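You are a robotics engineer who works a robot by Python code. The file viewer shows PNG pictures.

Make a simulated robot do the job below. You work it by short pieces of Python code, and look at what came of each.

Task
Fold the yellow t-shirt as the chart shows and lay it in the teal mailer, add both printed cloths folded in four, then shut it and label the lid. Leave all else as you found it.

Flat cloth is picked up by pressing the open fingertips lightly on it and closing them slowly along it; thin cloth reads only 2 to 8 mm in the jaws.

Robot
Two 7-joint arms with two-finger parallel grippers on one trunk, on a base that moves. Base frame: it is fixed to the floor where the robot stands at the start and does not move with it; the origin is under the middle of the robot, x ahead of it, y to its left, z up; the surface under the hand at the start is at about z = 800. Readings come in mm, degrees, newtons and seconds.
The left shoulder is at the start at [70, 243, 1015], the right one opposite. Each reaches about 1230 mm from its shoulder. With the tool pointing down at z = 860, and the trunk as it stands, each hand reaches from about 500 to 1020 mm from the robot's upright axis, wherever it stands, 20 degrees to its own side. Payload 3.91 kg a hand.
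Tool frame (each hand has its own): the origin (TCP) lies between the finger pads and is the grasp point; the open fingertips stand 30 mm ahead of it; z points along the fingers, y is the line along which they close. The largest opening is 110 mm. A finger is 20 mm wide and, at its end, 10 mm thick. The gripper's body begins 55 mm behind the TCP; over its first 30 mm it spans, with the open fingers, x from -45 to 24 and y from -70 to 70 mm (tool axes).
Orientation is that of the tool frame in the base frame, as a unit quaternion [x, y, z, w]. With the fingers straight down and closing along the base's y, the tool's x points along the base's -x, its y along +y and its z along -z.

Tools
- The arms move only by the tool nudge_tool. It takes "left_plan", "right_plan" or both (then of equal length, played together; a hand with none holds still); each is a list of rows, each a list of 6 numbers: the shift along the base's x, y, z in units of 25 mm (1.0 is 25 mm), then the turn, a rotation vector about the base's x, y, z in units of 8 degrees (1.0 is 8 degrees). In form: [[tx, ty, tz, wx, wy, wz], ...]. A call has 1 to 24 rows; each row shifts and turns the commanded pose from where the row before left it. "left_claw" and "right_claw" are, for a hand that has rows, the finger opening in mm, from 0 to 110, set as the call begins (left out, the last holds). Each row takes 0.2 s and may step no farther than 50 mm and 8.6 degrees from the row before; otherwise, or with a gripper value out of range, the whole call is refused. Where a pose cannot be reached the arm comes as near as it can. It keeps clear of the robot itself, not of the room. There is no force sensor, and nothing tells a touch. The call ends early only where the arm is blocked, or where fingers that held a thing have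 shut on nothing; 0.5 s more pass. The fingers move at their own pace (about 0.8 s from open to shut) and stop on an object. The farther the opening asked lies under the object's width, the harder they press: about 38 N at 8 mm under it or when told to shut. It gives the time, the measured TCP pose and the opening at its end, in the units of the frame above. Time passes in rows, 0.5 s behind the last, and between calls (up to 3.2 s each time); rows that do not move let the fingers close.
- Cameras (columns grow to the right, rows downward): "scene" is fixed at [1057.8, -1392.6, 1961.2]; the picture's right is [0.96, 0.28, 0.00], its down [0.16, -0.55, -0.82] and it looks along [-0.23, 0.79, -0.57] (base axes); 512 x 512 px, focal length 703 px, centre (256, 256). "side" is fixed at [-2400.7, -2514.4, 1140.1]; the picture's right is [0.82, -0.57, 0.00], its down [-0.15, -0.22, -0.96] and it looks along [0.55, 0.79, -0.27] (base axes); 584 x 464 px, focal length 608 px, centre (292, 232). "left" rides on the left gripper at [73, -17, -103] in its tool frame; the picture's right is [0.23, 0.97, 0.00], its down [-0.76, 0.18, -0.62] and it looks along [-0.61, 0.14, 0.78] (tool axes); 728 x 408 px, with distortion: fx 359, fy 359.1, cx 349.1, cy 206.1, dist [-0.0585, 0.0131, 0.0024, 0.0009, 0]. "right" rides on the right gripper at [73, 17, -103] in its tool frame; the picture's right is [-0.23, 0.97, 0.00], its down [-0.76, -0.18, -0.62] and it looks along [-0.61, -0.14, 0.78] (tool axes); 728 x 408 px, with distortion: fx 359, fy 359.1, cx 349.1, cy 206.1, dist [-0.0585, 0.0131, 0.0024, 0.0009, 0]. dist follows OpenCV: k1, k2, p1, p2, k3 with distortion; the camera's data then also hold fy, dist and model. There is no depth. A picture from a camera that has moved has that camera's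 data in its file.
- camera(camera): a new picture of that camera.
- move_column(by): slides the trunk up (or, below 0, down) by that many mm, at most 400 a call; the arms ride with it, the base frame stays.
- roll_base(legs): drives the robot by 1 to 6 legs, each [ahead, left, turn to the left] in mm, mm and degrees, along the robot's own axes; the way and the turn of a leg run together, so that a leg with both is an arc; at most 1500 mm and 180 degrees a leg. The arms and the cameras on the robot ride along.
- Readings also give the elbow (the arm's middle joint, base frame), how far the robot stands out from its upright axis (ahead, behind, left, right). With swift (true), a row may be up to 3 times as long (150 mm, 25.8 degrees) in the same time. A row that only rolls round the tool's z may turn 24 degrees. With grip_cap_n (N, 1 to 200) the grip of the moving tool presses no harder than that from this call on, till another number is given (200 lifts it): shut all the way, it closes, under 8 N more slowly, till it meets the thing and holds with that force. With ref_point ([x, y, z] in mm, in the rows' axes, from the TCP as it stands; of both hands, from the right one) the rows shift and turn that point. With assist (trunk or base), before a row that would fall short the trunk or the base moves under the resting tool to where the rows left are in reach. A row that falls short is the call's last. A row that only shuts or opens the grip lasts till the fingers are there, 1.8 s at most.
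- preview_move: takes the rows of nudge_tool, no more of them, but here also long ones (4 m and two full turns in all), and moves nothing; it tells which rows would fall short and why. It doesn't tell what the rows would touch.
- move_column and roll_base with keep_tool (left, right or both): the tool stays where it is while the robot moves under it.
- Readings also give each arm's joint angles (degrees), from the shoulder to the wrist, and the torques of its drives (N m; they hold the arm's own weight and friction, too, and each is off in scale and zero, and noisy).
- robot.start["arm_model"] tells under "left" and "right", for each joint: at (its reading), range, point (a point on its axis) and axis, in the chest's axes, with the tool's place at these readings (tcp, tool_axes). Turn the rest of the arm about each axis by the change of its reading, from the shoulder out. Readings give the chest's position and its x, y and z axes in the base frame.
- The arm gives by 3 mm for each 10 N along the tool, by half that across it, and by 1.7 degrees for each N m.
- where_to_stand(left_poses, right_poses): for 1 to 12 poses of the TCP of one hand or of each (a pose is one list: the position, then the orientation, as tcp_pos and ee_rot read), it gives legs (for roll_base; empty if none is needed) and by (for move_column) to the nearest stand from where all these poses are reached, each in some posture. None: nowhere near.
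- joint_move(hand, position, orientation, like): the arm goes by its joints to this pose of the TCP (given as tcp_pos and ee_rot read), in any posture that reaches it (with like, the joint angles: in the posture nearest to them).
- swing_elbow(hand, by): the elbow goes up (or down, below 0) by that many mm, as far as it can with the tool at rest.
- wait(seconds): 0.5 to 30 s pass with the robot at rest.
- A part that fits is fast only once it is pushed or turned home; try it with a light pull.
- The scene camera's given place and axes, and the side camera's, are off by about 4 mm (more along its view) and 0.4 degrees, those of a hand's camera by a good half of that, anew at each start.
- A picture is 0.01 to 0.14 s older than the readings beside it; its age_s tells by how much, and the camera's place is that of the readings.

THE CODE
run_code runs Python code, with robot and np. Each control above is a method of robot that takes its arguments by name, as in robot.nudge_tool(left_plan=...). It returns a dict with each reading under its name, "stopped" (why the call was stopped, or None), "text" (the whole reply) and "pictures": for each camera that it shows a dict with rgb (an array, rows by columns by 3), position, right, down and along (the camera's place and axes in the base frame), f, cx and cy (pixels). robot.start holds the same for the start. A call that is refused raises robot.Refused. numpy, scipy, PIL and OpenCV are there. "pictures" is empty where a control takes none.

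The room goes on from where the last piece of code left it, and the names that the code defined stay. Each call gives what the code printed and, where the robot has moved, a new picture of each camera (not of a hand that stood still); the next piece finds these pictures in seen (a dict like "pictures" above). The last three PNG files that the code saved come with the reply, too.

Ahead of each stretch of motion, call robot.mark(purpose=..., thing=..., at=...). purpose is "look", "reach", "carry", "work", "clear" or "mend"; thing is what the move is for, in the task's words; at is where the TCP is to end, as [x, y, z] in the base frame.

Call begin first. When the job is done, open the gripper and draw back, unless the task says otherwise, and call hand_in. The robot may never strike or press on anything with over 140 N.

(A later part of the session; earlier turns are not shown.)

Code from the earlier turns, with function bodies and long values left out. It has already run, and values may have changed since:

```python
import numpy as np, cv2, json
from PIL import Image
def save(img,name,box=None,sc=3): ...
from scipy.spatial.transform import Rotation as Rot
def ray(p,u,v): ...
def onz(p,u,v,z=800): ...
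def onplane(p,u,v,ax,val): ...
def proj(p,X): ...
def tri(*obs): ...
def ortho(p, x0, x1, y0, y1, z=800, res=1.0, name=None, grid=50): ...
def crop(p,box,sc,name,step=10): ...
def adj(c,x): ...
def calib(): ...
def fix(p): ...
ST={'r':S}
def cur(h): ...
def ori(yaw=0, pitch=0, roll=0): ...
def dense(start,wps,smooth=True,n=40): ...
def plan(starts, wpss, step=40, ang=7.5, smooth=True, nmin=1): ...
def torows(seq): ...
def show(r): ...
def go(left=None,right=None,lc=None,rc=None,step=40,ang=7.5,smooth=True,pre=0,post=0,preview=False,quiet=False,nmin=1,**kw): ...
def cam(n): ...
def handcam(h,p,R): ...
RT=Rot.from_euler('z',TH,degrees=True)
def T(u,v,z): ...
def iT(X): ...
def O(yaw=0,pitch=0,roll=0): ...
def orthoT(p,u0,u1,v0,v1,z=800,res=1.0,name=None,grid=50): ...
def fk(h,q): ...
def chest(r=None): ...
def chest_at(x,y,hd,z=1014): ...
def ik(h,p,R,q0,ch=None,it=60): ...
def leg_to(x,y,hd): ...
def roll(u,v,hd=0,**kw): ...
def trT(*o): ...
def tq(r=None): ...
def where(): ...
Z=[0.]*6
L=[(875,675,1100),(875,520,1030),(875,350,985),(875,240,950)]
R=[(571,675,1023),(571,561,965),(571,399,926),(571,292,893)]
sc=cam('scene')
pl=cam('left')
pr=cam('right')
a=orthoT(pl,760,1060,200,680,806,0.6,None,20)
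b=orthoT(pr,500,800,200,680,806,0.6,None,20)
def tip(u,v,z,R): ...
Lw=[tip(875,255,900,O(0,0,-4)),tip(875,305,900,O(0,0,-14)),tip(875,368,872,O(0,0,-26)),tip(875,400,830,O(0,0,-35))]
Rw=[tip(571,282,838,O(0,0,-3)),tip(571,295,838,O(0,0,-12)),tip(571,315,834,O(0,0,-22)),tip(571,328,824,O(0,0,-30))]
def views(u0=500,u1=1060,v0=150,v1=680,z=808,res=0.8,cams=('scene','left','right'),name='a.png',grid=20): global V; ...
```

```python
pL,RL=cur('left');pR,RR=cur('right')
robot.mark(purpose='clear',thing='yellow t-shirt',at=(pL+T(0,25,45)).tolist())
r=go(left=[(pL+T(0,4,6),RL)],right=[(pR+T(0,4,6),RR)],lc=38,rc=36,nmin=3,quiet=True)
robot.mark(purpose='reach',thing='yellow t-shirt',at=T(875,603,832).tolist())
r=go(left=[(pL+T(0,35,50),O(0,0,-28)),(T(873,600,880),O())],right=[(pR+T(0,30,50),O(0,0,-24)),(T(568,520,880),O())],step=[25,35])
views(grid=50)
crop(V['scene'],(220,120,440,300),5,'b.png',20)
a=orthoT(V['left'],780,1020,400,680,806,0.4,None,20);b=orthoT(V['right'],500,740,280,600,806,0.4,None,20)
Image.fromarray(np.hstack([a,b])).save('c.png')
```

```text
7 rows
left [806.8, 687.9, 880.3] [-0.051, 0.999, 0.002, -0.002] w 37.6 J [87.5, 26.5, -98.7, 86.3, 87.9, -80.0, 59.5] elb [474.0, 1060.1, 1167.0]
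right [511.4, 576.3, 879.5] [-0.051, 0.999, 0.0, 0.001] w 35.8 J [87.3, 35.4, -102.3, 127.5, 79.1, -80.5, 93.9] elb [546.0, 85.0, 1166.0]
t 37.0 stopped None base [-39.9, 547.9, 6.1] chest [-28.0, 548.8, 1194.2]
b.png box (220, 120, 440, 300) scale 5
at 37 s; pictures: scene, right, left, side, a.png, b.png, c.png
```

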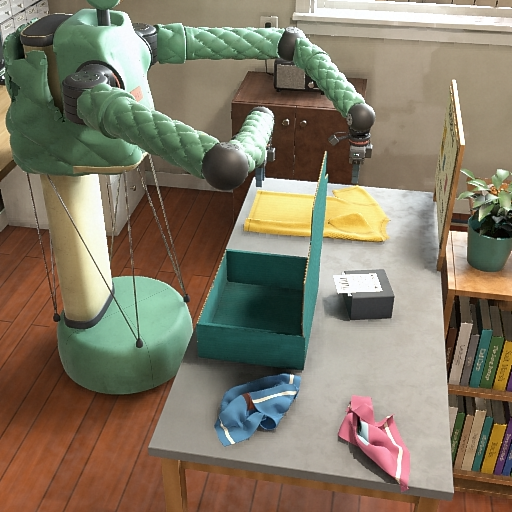

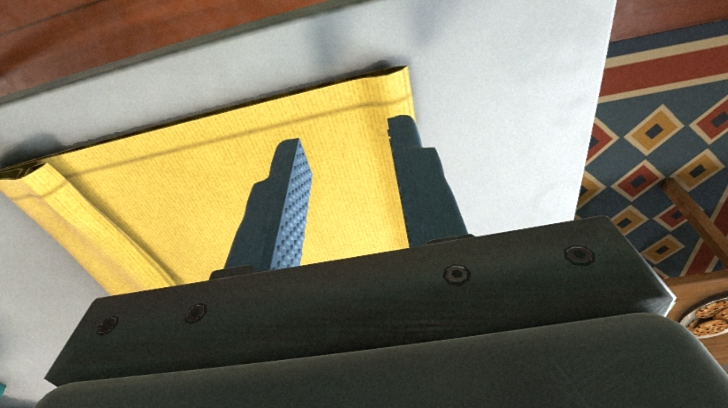

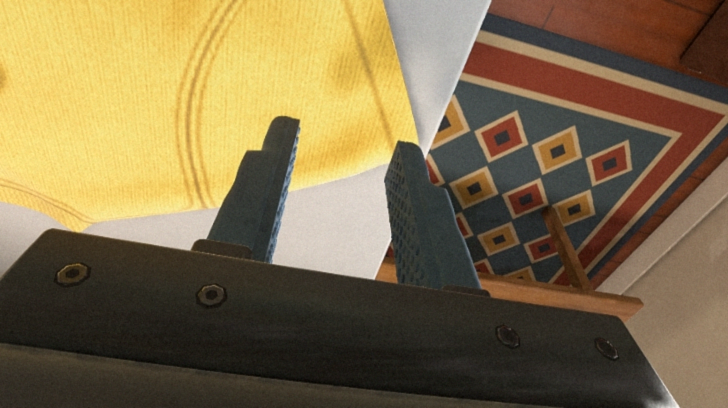

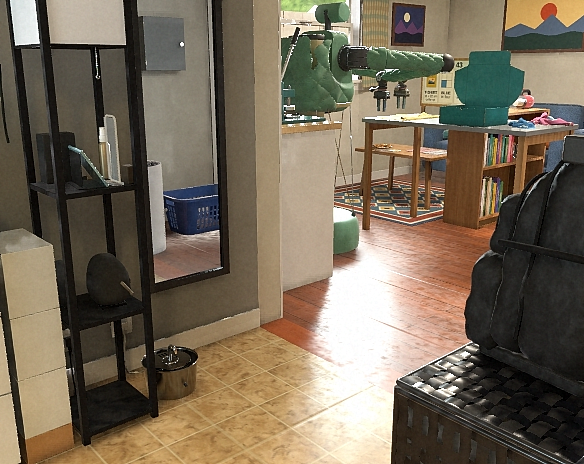

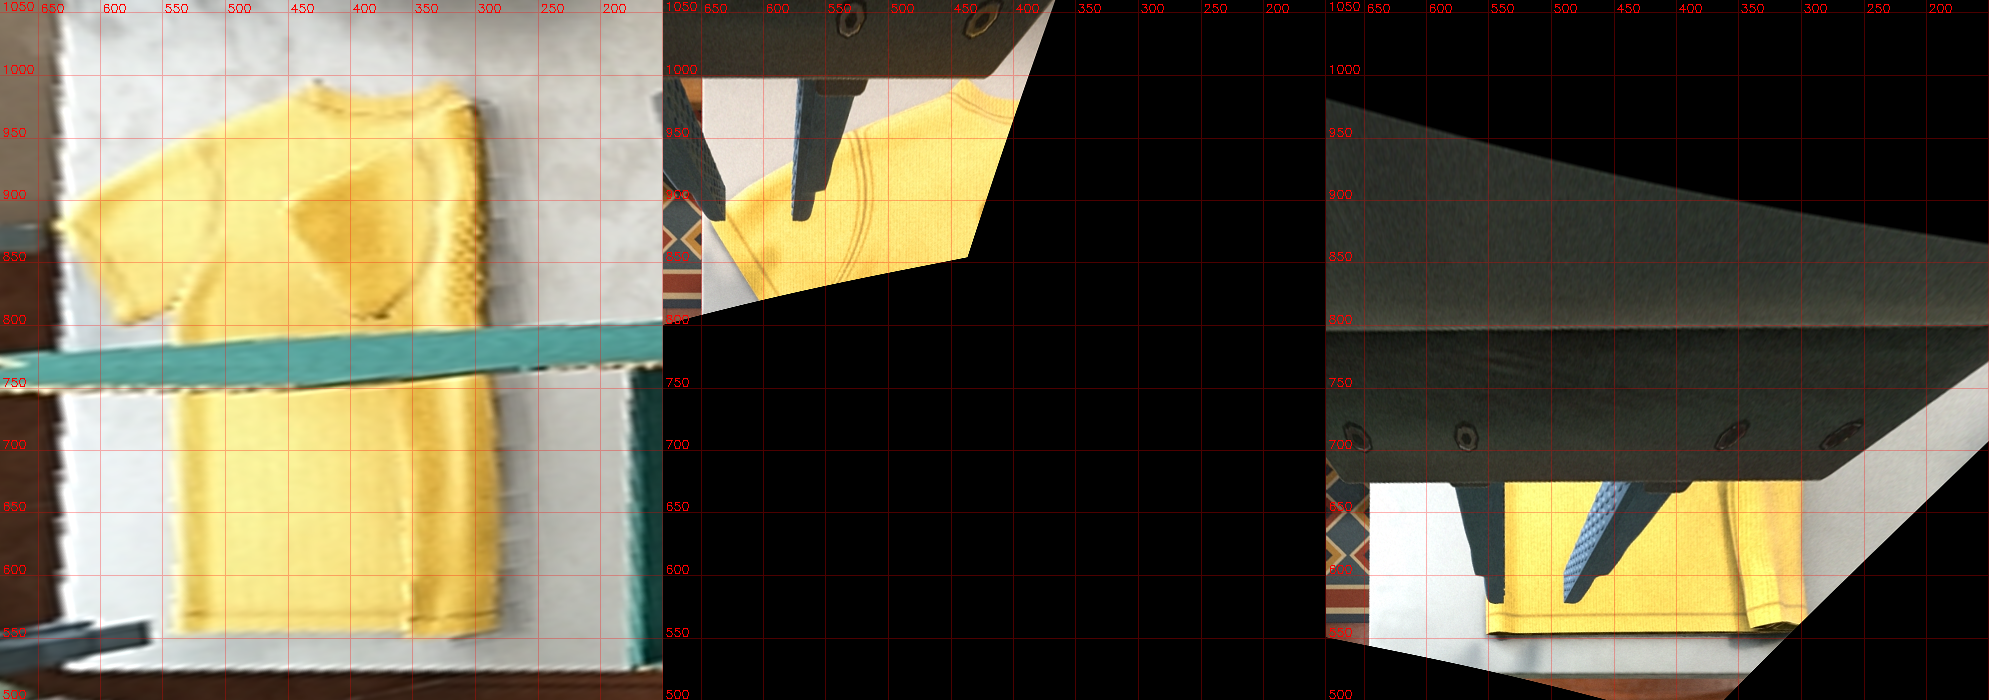

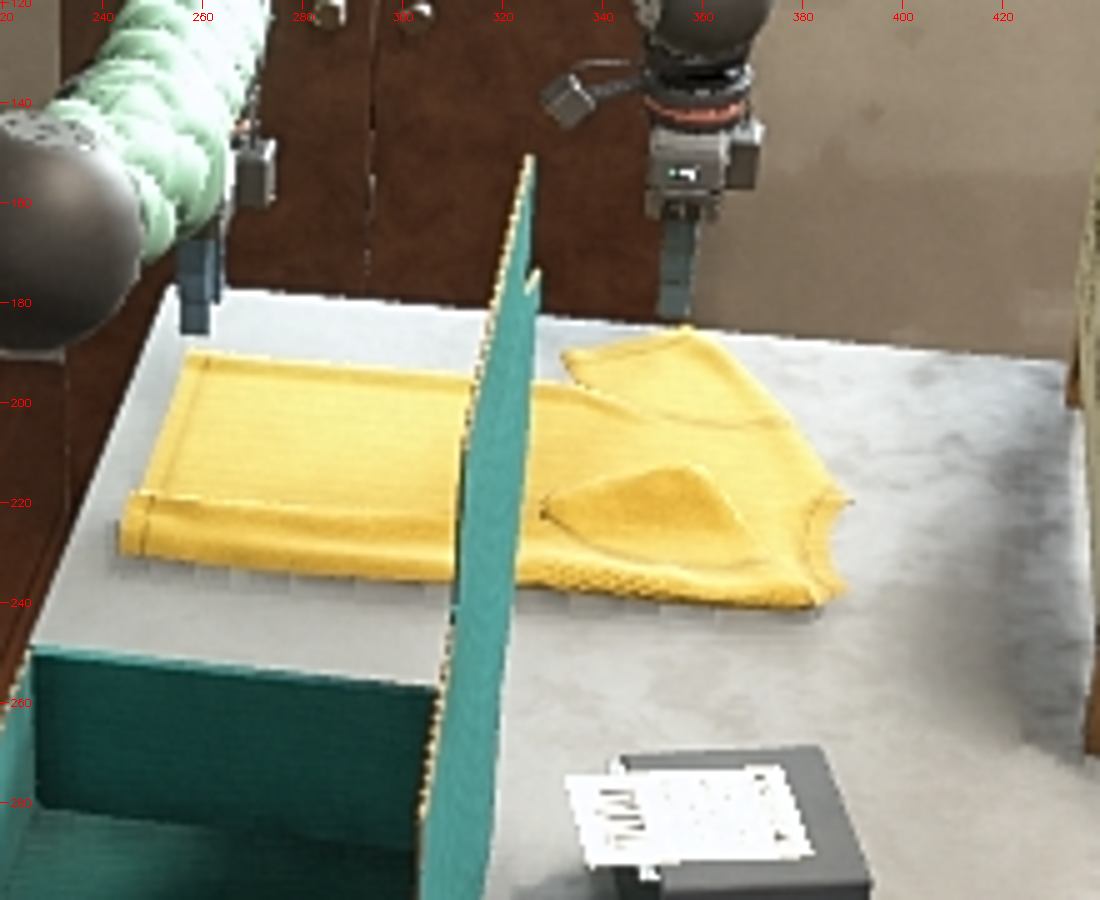

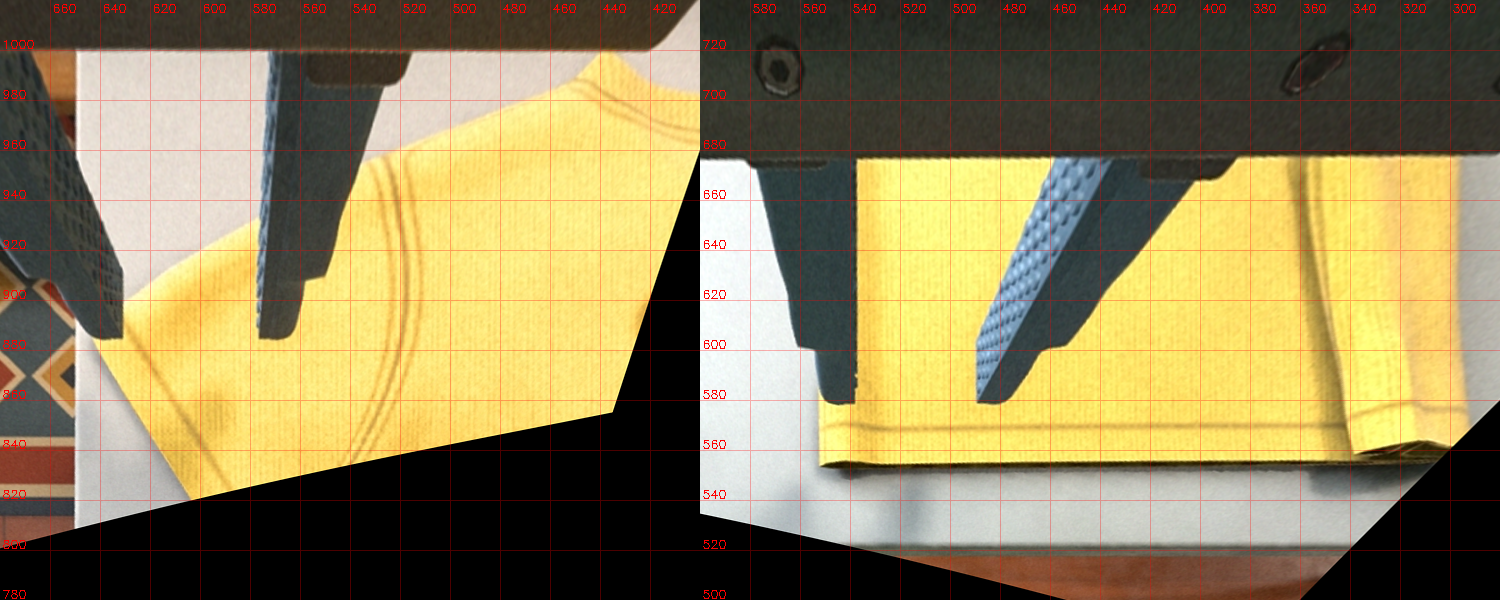

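```python
def pinch(left=None,right=None,cap=30,n=6):
    a={}
    if left: a.update(left_plan=[Z]*n,left_claw=0)
    if right: a.update(right_plan=[Z]*n,right_claw=0)
    r=robot.nudge_tool(grip_cap_n=cap,**a);ST['r']=r;print('pinch',r['stopped'],r['left_grip_width'],r['right_grip_width']);return r
r=go(left=[(T(874,604,842),O()),(T(874,604,830.5),O())],right=[(T(569,528,842),O()),(T(569,528,830.5),O())],step=[20,6],quiet=True)
where()
robot.mark(purpose='work',thing='yellow t-shirt',at=T(875,352,862).tolist())
pinch(1,1);where()
Lw=[tip(874,590,850,O(0,0,3)),tip(874,520,905,O(0,0,10)),tip(874,460,905,O(0,0,15)),tip(874,395,875,O(0,0,21)),tip(874,364,836,O(0,0,25))]
Rw=[tip(569,520,822,O(0,0,3)),tip(569,492,842,O(0,0,12)),tip(569,468,844,O(0,0,20)),tip(569,442,838,O(0,0,29)),tip(569,427,825,O(0,0,35))]
go(left=Lw,right=Rw,step=24,ang=5,preview=True);
```

```text
left T [873.8 603.7 832.7] zax [0.004, -0.002, -1.0] w 37.8 tq [59.73, -0.31, 23.8, -0.55, 0.0, 0.18, -0.21]
right T [568.1 527.  832.6] zax [0.002, -0.0, -1.0] w 35.6 tq [40.1, 2.91, 15.03, 4.08, -0.57, -0.18, -0.02]
pinch None 2.0 3.6
left T [874.1 603.7 832.6] zax [0.004, -0.004, -1.0] w 2.0 tq [60.01, 0.91, 22.63, -0.84, -0.25, 0.0, -0.23]
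right T [568.7 527.1 832.7] zax [-0.004, -0.002, -1.0] w 3.6 tq [40.5, 3.48, 14.39, 5.06, -0.16, -0.23, 0.02]
14 rows; every row is in reach
at 41 s; pictures: scene, right, left, side
```

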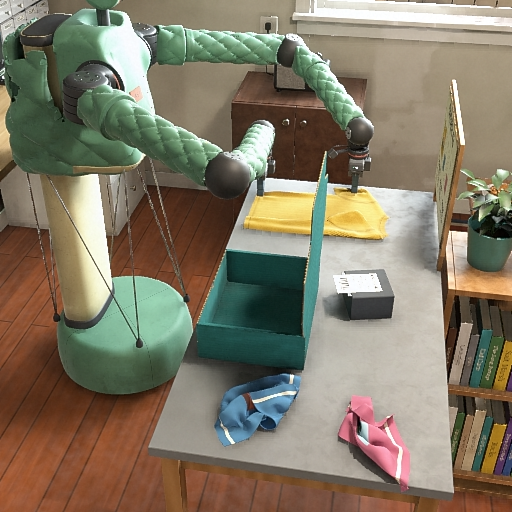

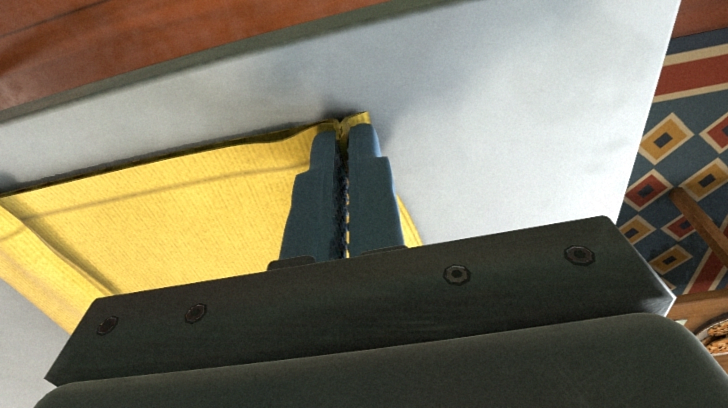

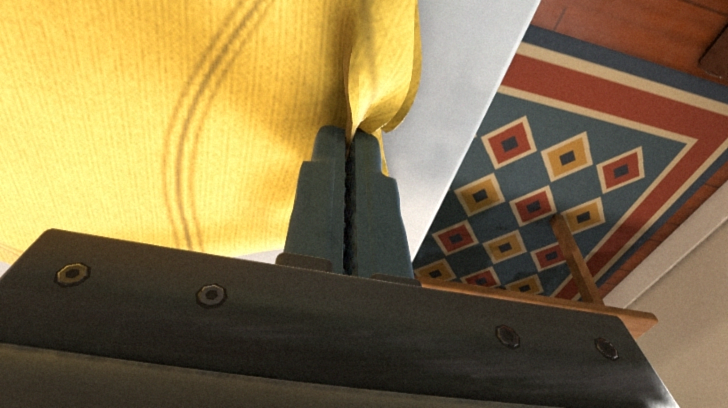

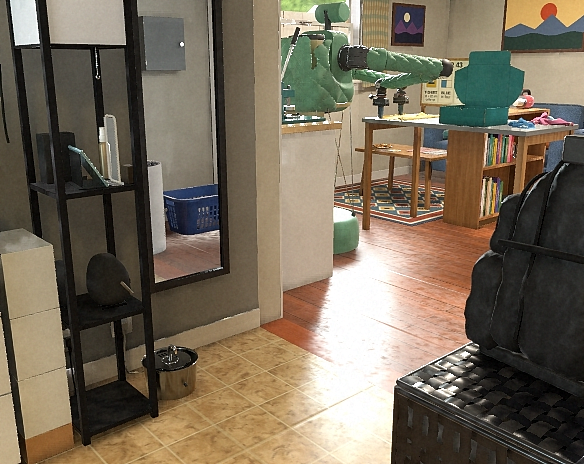

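```python
views(v0=230,v1=680,res=0.7,grid=20)
```

```text
at 41 s; pictures: a.png
```

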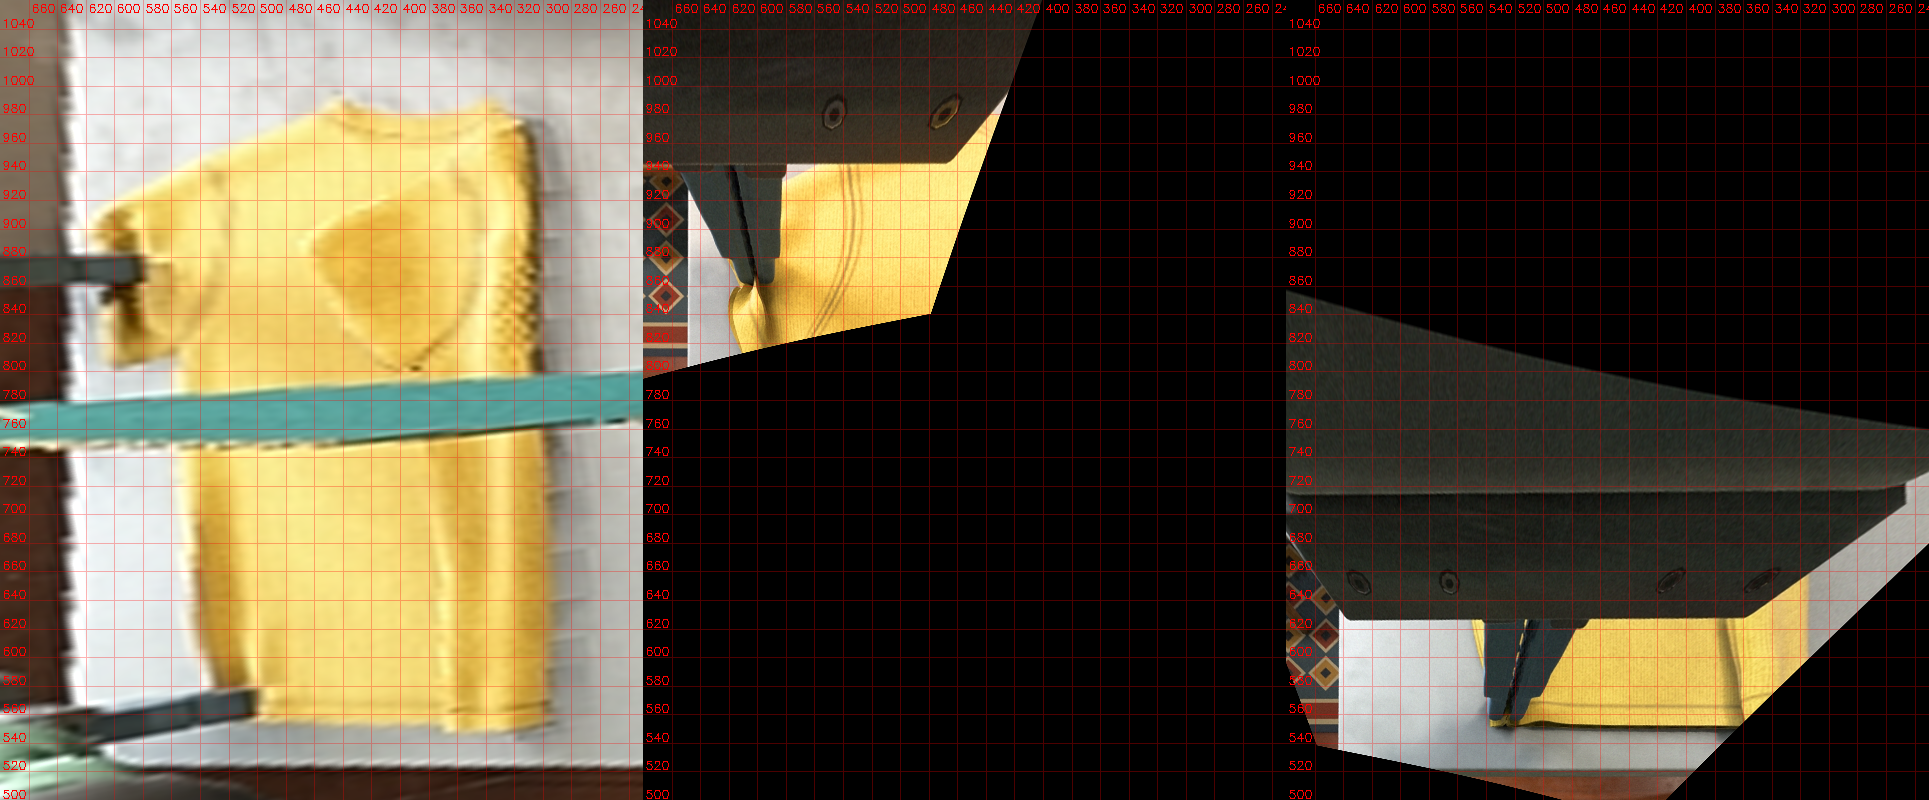

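```python
Lw=[tip(874,594,845,O(0,0,3)),tip(874,545,897,O(0,0,10)),tip(874,480,907,O(0,0,15)),tip(874,412,878,O(0,0,21)),tip(874,379,836,O(0,0,25))]
Rw=[tip(569,522,820,O(0,0,3)),tip(569,503,839,O(0,0,12)),tip(569,482,843,O(0,0,20)),tip(569,458,838,O(0,0,29)),tip(569,443,825,O(0,0,35))]
robot.mark(purpose='work',thing='yellow t-shirt',at=Lw[-1][0].tolist())
r=go(left=Lw,right=Rw,step=24,ang=5,grip_cap_n=200)
views(v0=230,v1=600,res=0.7,grid=20)
```

```text
14 rows
left [831.6, 454.6, 862.0] [-0.049, 0.975, 0.215, -0.01] w 2.0 J [88.1, -5.5, -106.1, 59.8, 85.3, -97.3, 64.8] elb [542.0, 770.0, 1167.0]
right [522.5, 481.3, 848.0] [-0.049, 0.952, 0.3, -0.014] w 3.6 J [74.4, 59.8, -96.6, 130.4, 82.7, -46.9, 67.6] elb [396.0, -99.0, 1109.0]
t 44.3 stopped None base [-39.9, 547.8, 6.1] chest [-28.4, 544.1, 1194.0]
at 44 s; pictures: scene, right, left, side, a.png
```

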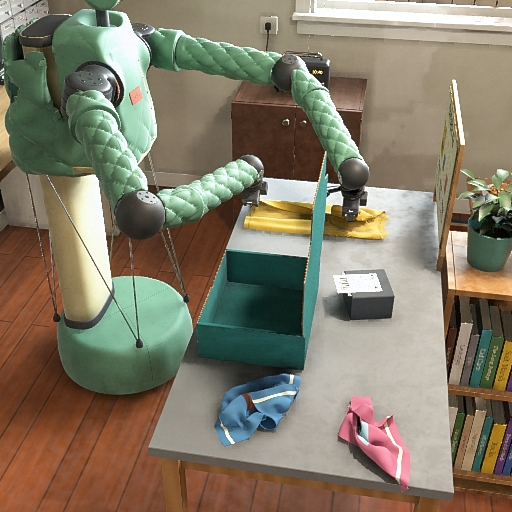

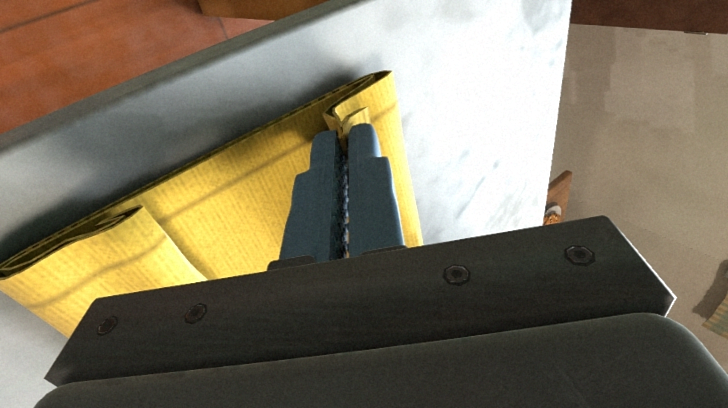

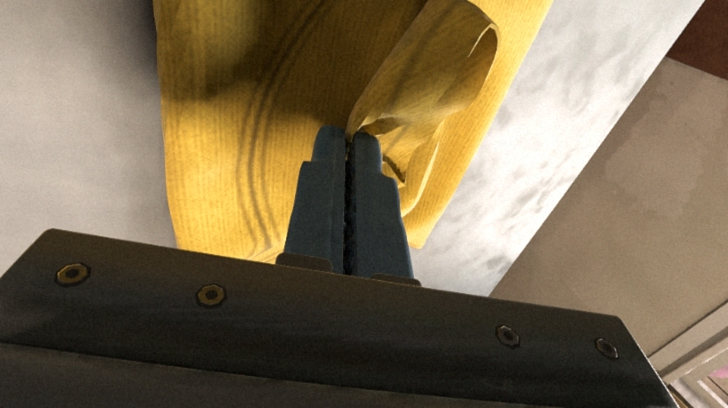

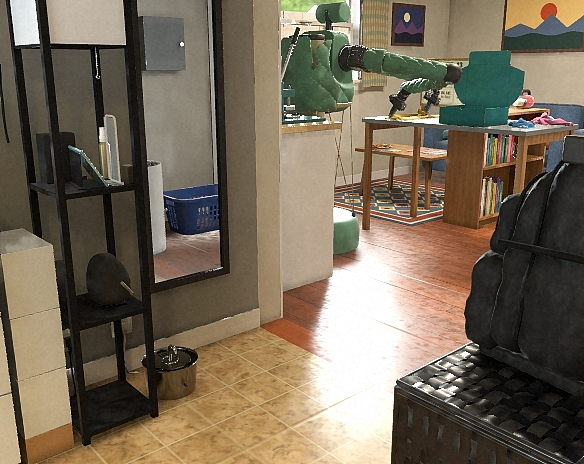

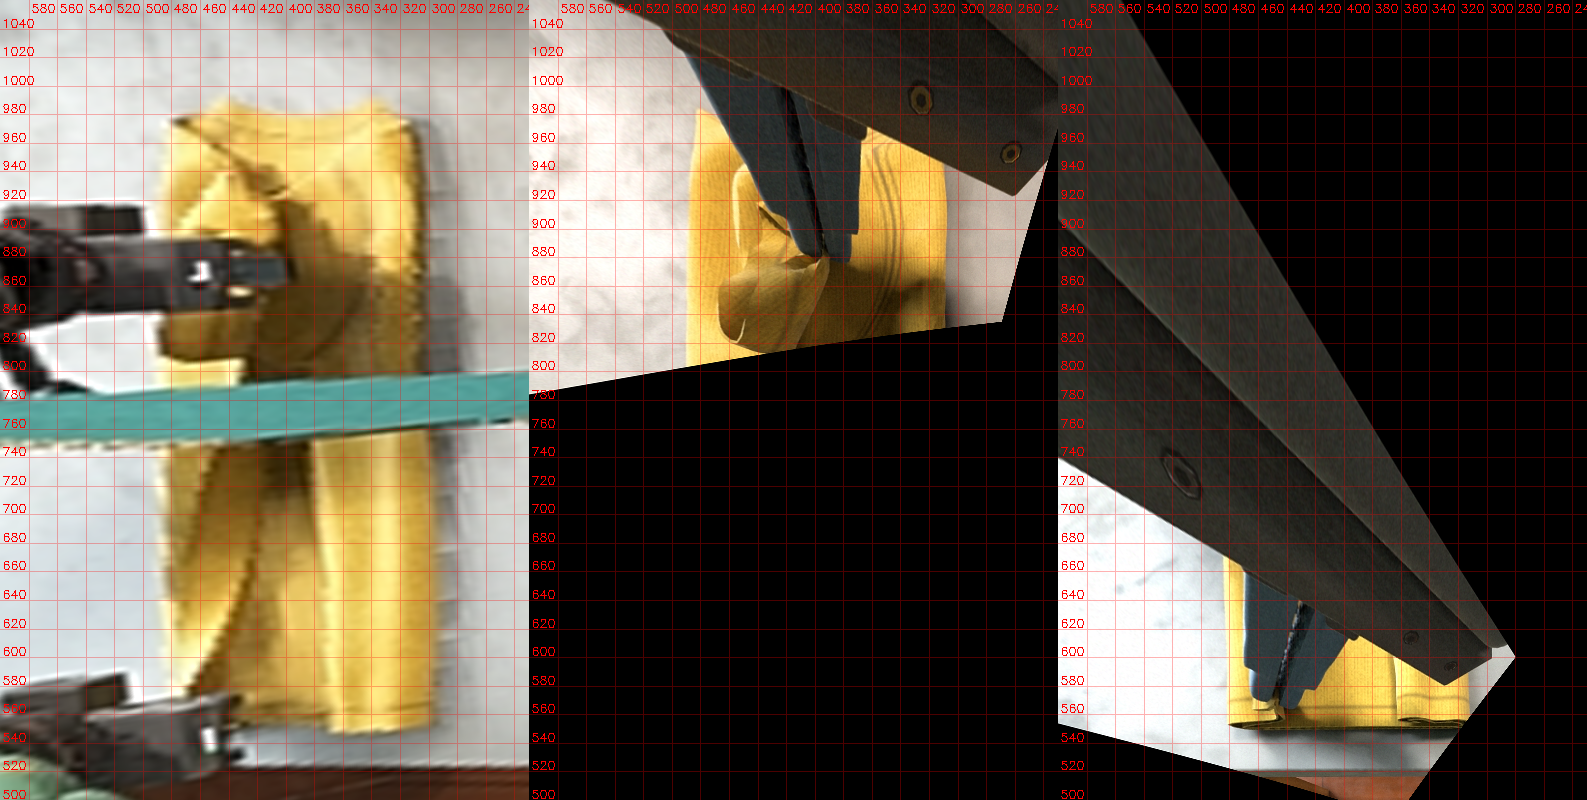

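```python
def LN(yaw=0,du=0,dv=0):
    # fingers lean du degrees toward +u and dv degrees toward +v (table frame)
    return RT*Rot.from_euler('y',-du,degrees=True)*Rot.from_euler('x',dv,degrees=True)*ori(yaw)
pL,RL=cur('left');pR,RR=cur('right')
robot.mark(purpose='clear',thing='yellow t-shirt',at=(pL+T(0,-30,55)).tolist())
r=go(left=[(pL+T(0,-8,4),RL)],right=[(pR+T(0,-5,5),RR)],lc=44,rc=44,nmin=3,quiet=True)
robot.mark(purpose='reach',thing='yellow t-shirt',at=T(958,465,832).tolist())
Lw=[(pL+T(0,-20,55),O(0,0,18)),(T(915,470,930),LN(-45,0,-10)),tip(955,465,865,LN(-90,0,-22))]
Rw=[(pR+T(0,-30,55),O(8,0,25)),(T(720,345,930),LN(45)),tip(955,338,865,LN(90))]
seq=plan({h:cur(h) for h in('left','right')},{'left':Lw,'right':Rw})
def simarm(h,seq,ch=None,q=None):
    q=np.array(ST['r'][h+'_joint angles']) if q is None else q;out=[]
    for p,R in seq:
        q,e,pts=ik(h,p,R,q,ch);out.append((q.copy(),e,pts))
    return out
def liddist(pts):
    # distance of the forearm and upper arm axes to the upright lid
    P_=iT(np.vstack([np.linspace(pts[1],pts[3],25),np.linspace(pts[3],pts[5],25)]))
    def box(lo,hi): return np.linalg.norm(np.maximum(0,np.maximum(np.array(lo)-P_,P_-np.array(hi))),axis=1).min()
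    return min(box((803,-385,900),(812,147,1110)),box((803,-280,900),(812,40,1216)))
o=simarm('right',seq['right']);print([round(liddist(x[2])) for x in o],o[-1][0],iT(o[-1][2][3]))
go(left=Lw,right=Rw,preview=True)
views(v0=230,v1=600,res=0.7,grid=20)
```

```text
[278, 273, 269, 261, 249, 233, 217, 199, 184, 169, 149, 127, 107, 88, 72, 62] [ 87.5  33.6 -98.5  74.7  90.4 -80.1 -48.2] [ 563.4   38.  1170.3]
15 rows; every row is in reach
at 45 s; pictures: scene, right, left, side, a.png
```

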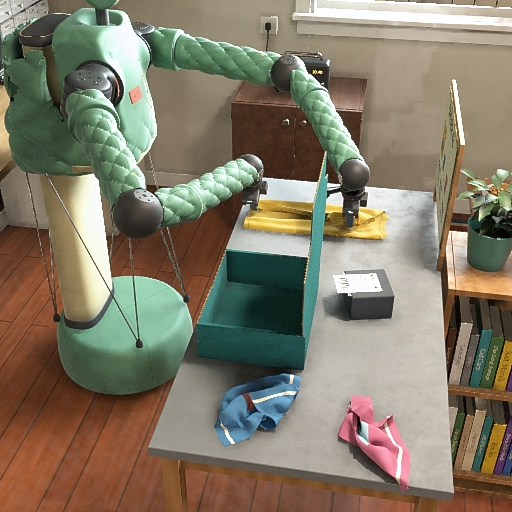

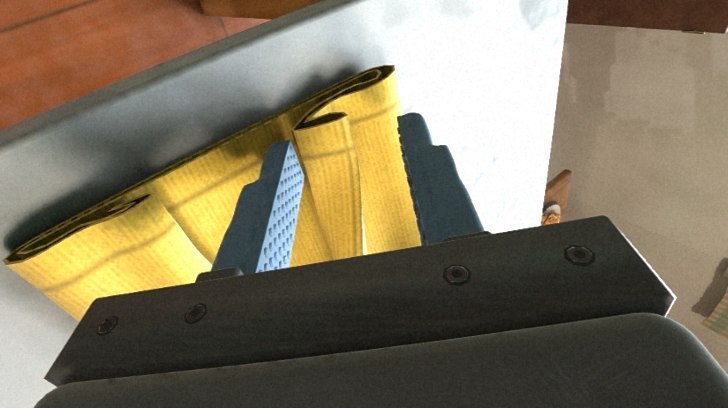

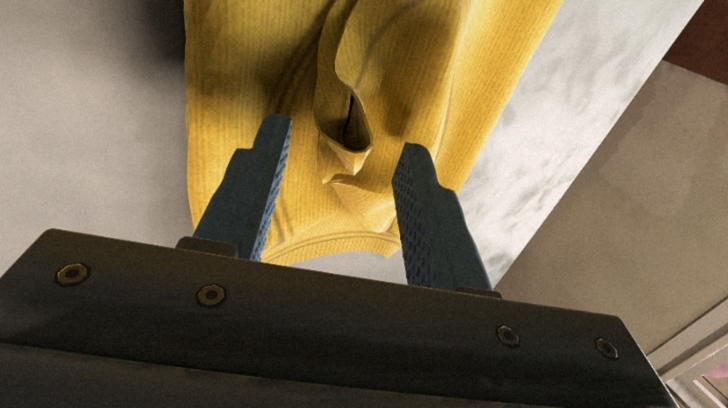

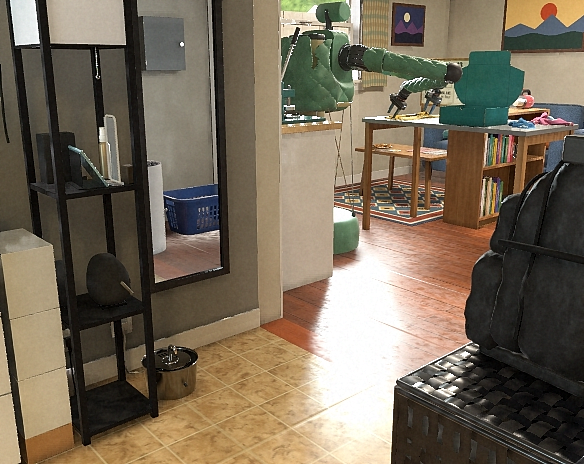

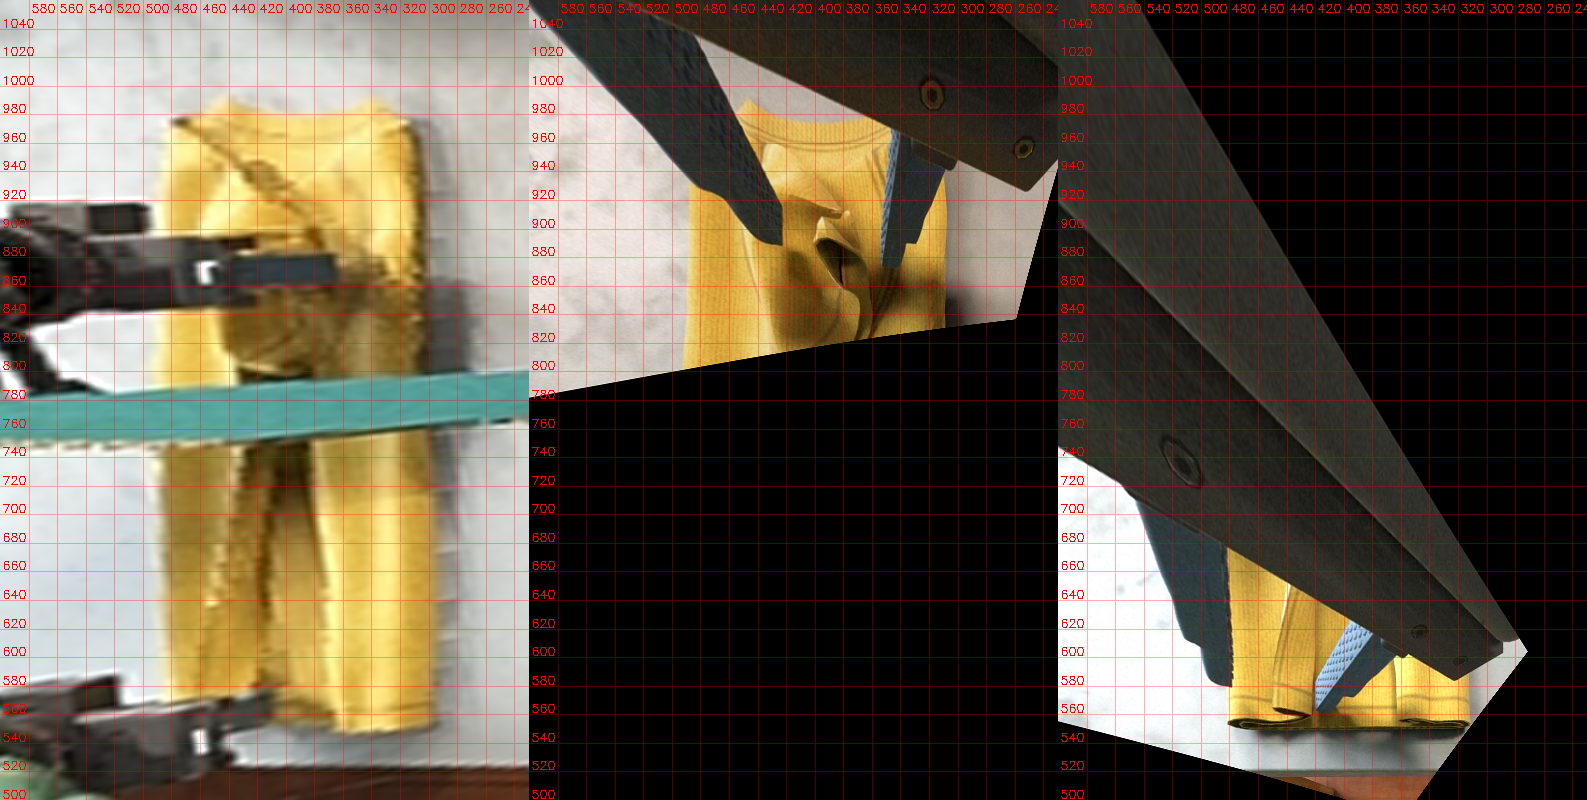

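```python
pL,RL=cur('left');pR,RR=cur('right')
Lw=[(pL+T(0,-32,4),RL),(pL+T(5,-25,60),O(-8,0,16)),(T(915,480,935),LN(-50,0,-12))]
Rw=[(pR+T(0,-36,2),RR),(pR+T(10,-50,60),O(8,0,25)),(T(760,350,935),LN(50,0,0))]
r=go(left=Lw,right=Rw,step=[16,30,40])
Lw=[tip(955,465,865,LN(-90,0,-25))];Rw=[tip(955,338,865,LN(90,0,-12))]
seq=plan({h:cur(h) for h in('left','right')},{'left':Lw,'right':Rw})
o=simarm('right',seq['right']);print([round(liddist(x[2])) for x in o],o[-1][0],iT(o[-1][2][3]))
go(left=Lw,right=Rw,preview=True)
views(v0=230,v1=600,res=0.7,grid=20)
```

```text
11 rows
left [860.3, 572.0, 935.1] [0.374, 0.921, -0.093, 0.051] w 44.0 J [85.9, 17.7, -90.6, 76.4, 92.6, -76.5, 7.1] elb [508.0, 984.0, 1158.0]
right [719.6, 427.5, 935.2] [-0.468, 0.884, 0.0, 0.0] w 43.6 J [91.3, 48.0, -98.3, 109.3, 87.7, -82.6, 12.2] elb [486.0, -16.0, 1199.0]
t 48.8 stopped None base [-39.9, 547.9, 6.1] chest [-27.1, 546.6, 1194.7]
[152, 134, 118, 106, 96, 90, 88] [  90.    30.2 -102.9   74.4   84.8  -86.1  -44.4] [ 580.2   69.  1185.3]
6 rows; every row is in reach
at 49 s; pictures: scene, right, left, side, a.png
```

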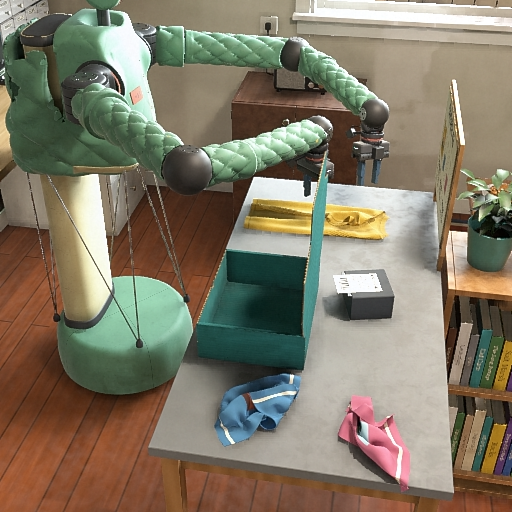

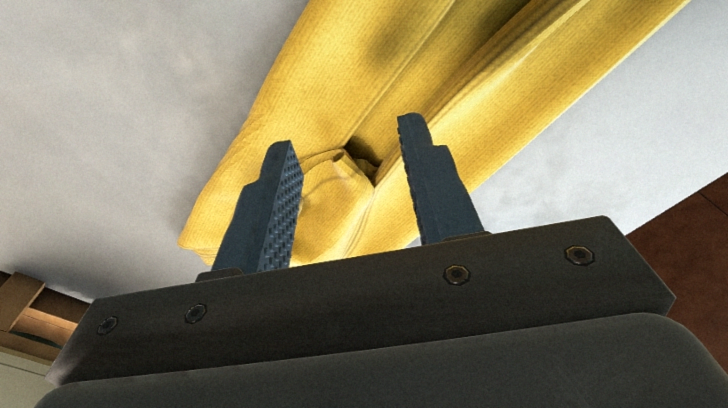

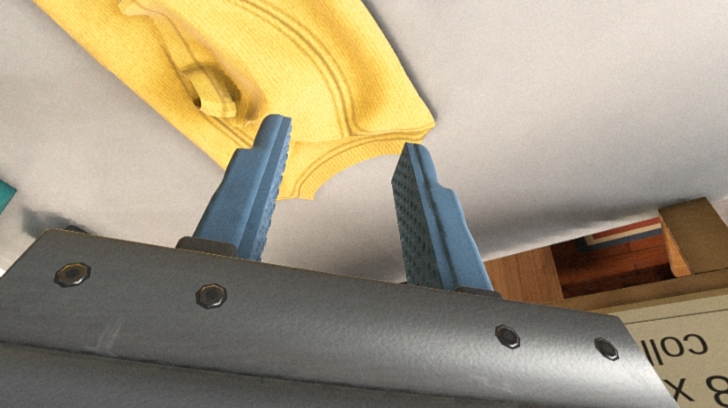

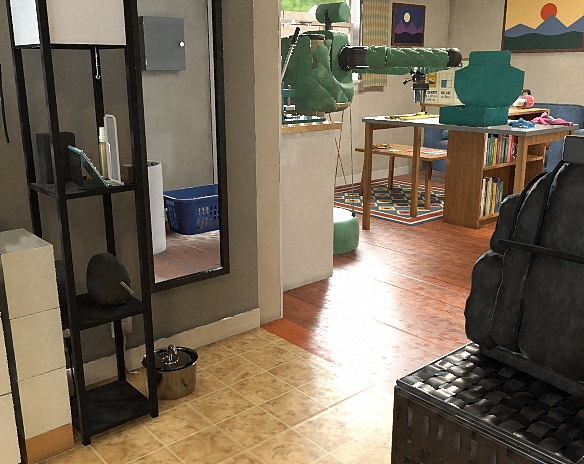

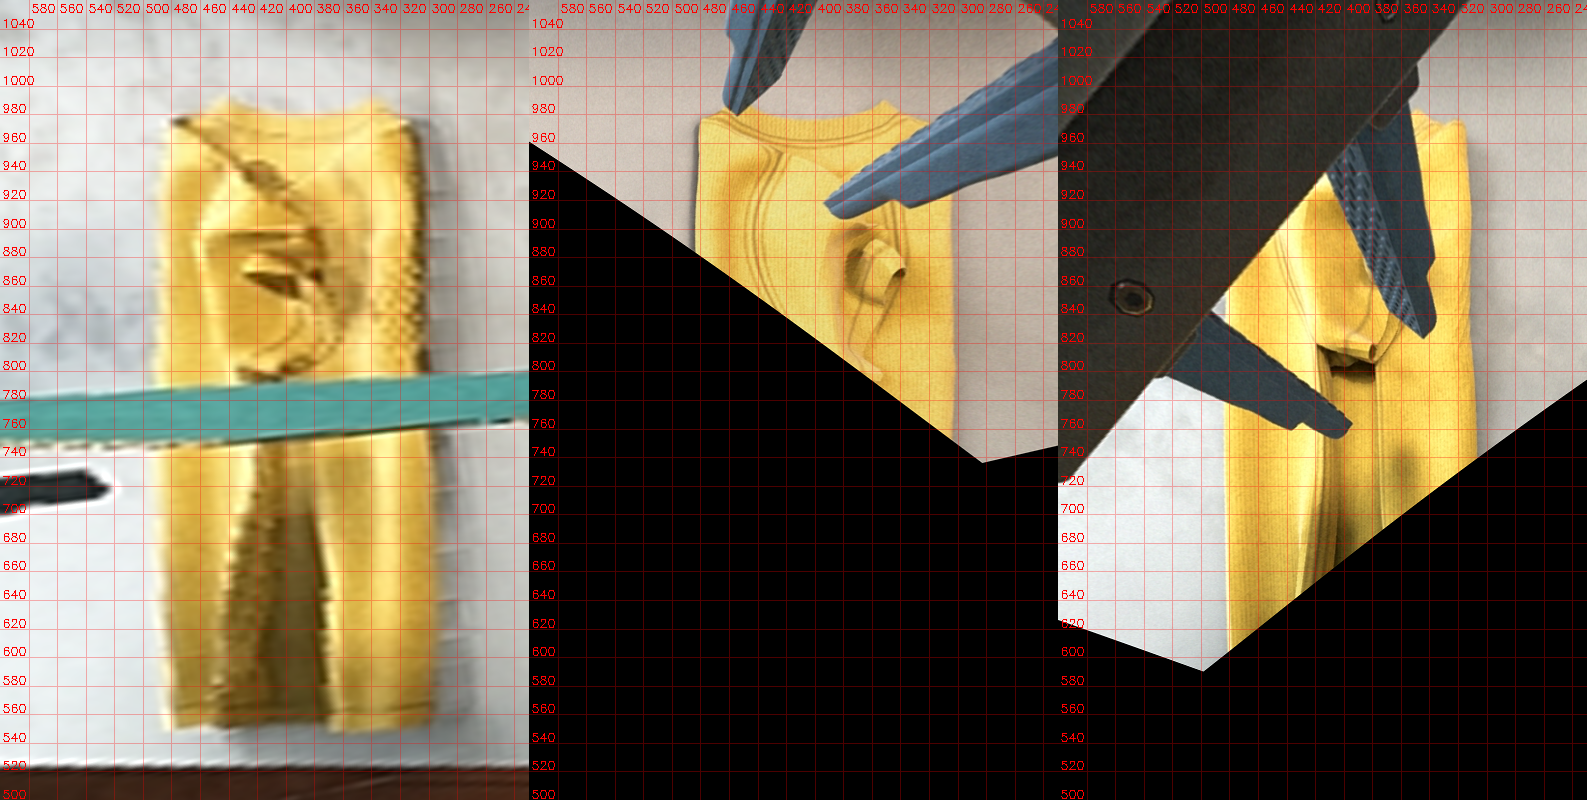

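```python
crop(V['left'],(60,0,460,220),3.5,'a.png',20)
crop(V['right'],(160,0,700,280),2.6,'b.png',20)
crop(V['scene'],(235,180,400,250),8,'c.png',10)
```

```text
a.png box (60, 0, 460, 220) scale 3.5
b.png box (160, 0, 700, 280) scale 2.6
c.png box (235, 180, 400, 250) scale 8
at 49 s; pictures: a.png, b.png, c.png
```

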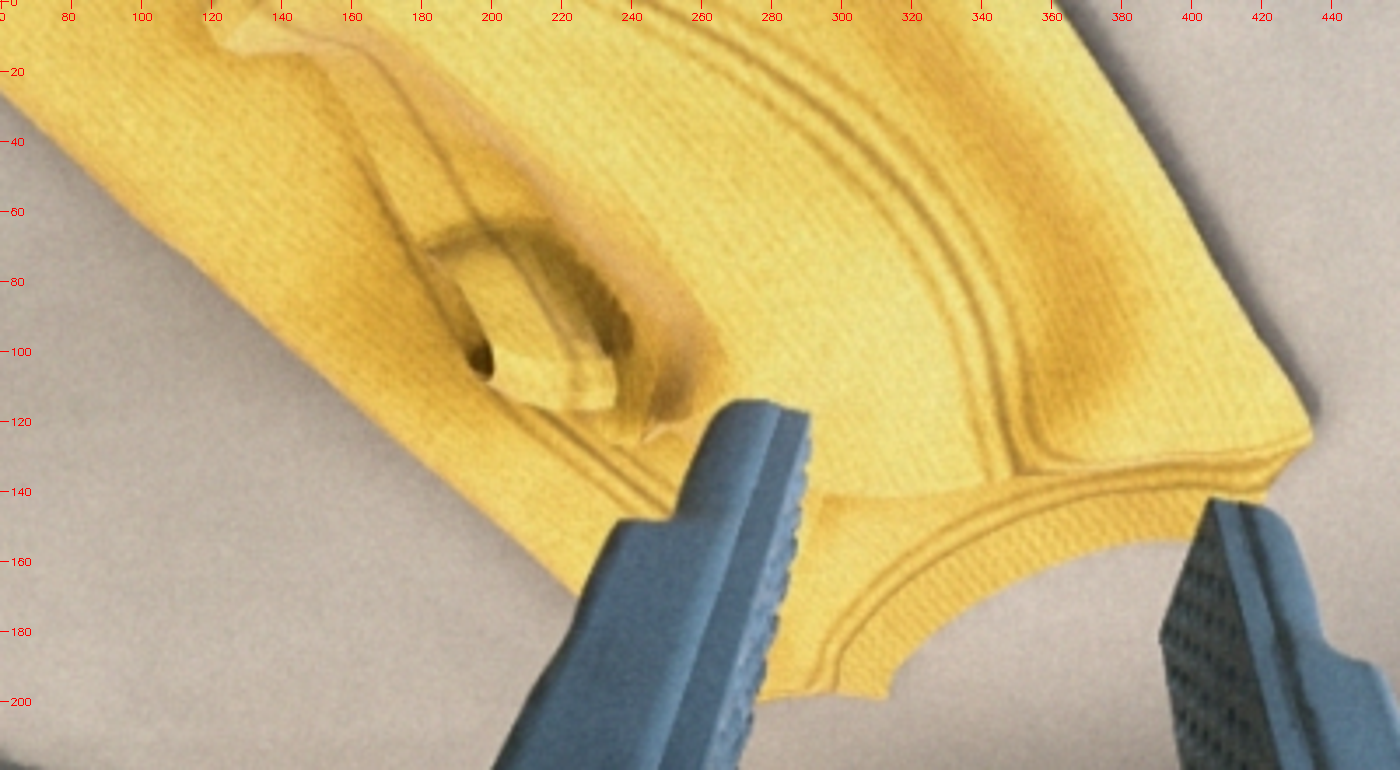

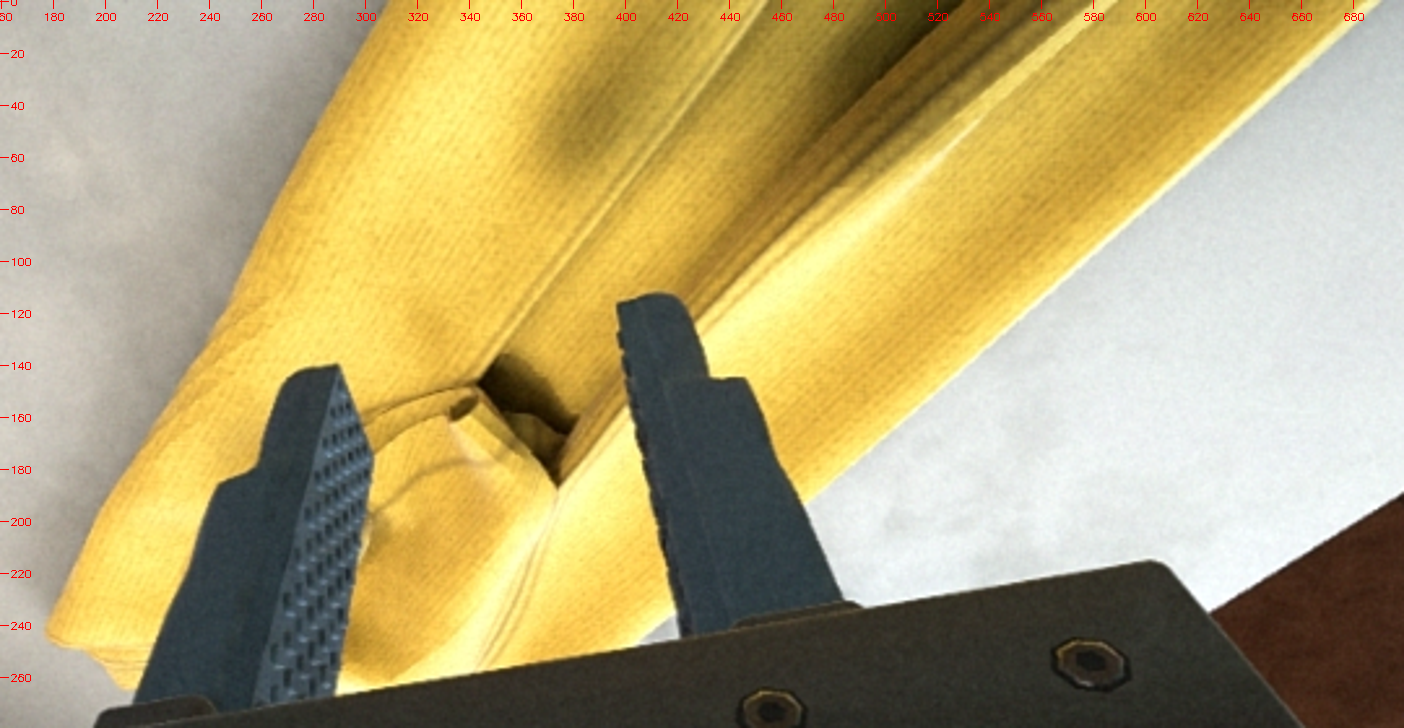

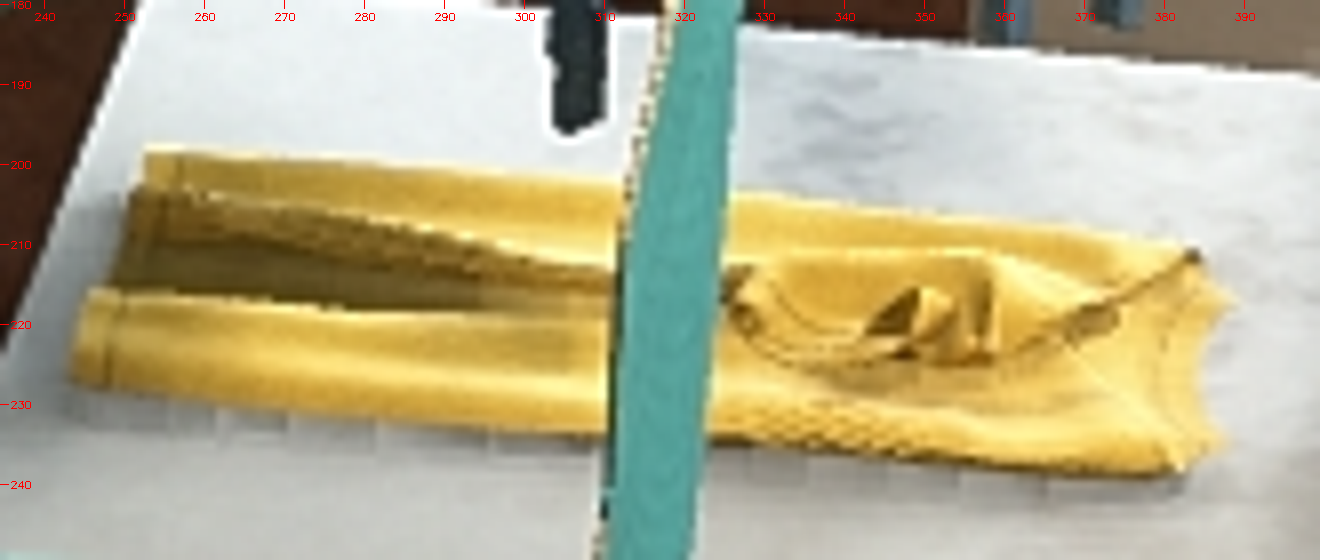

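```python
def tips():
    for h in('left','right'):
        p,R=cur(h);print(h,'tip',iT(p+30*R.as_matrix()[:,2]),'w',ST['r'][h+'_grip_width'],'tq',ST['r'][h+'_joint torques'])
RL,RR=LN(-90,0,-20),LN(90,0,-12)
Lw=[tip(953,464,850,RL),tip(953,462,818,RL),tip(953,462,805,RL)];Rw=[tip(953,338,850,RR),tip(953,336,818,RR),tip(953,336,803.5,RR)]
robot.mark(purpose='reach',thing='yellow t-shirt',at=Lw[-1][0].tolist())
r=go(left=Lw,right=Rw,step=[35,18,6]);tips()
```

```text
12 rows
left [899.6, 567.5, 835.2] [0.661, 0.73, -0.117, 0.129] w 44.0 J [77.8, 15.0, -88.3, 66.4, 92.6, -68.2, -42.3] elb [506.0, 958.0, 1084.0]
right [912.6, 439.0, 835.1] [0.741, -0.664, 0.076, 0.07] w 43.6 J [86.9, 30.5, -103.3, 74.7, 82.5, -83.2, -43.6] elb [564.0, 127.0, 1161.0]
t 51.6 stopped None base [-39.9, 547.9, 6.1] chest [-27.1, 547.5, 1194.9]
left tip [953.1 461.7 807. ] w 44.0 tq [62.02, -1.51, 20.82, 1.33, 0.23, 0.11, -0.33]
right tip [952.8 336.7 805.7] w 43.6 tq [51.5, 1.7, 15.42, 0.94, -0.2, -0.16, 0.02]
at 52 s; pictures: scene, right, left, side
```

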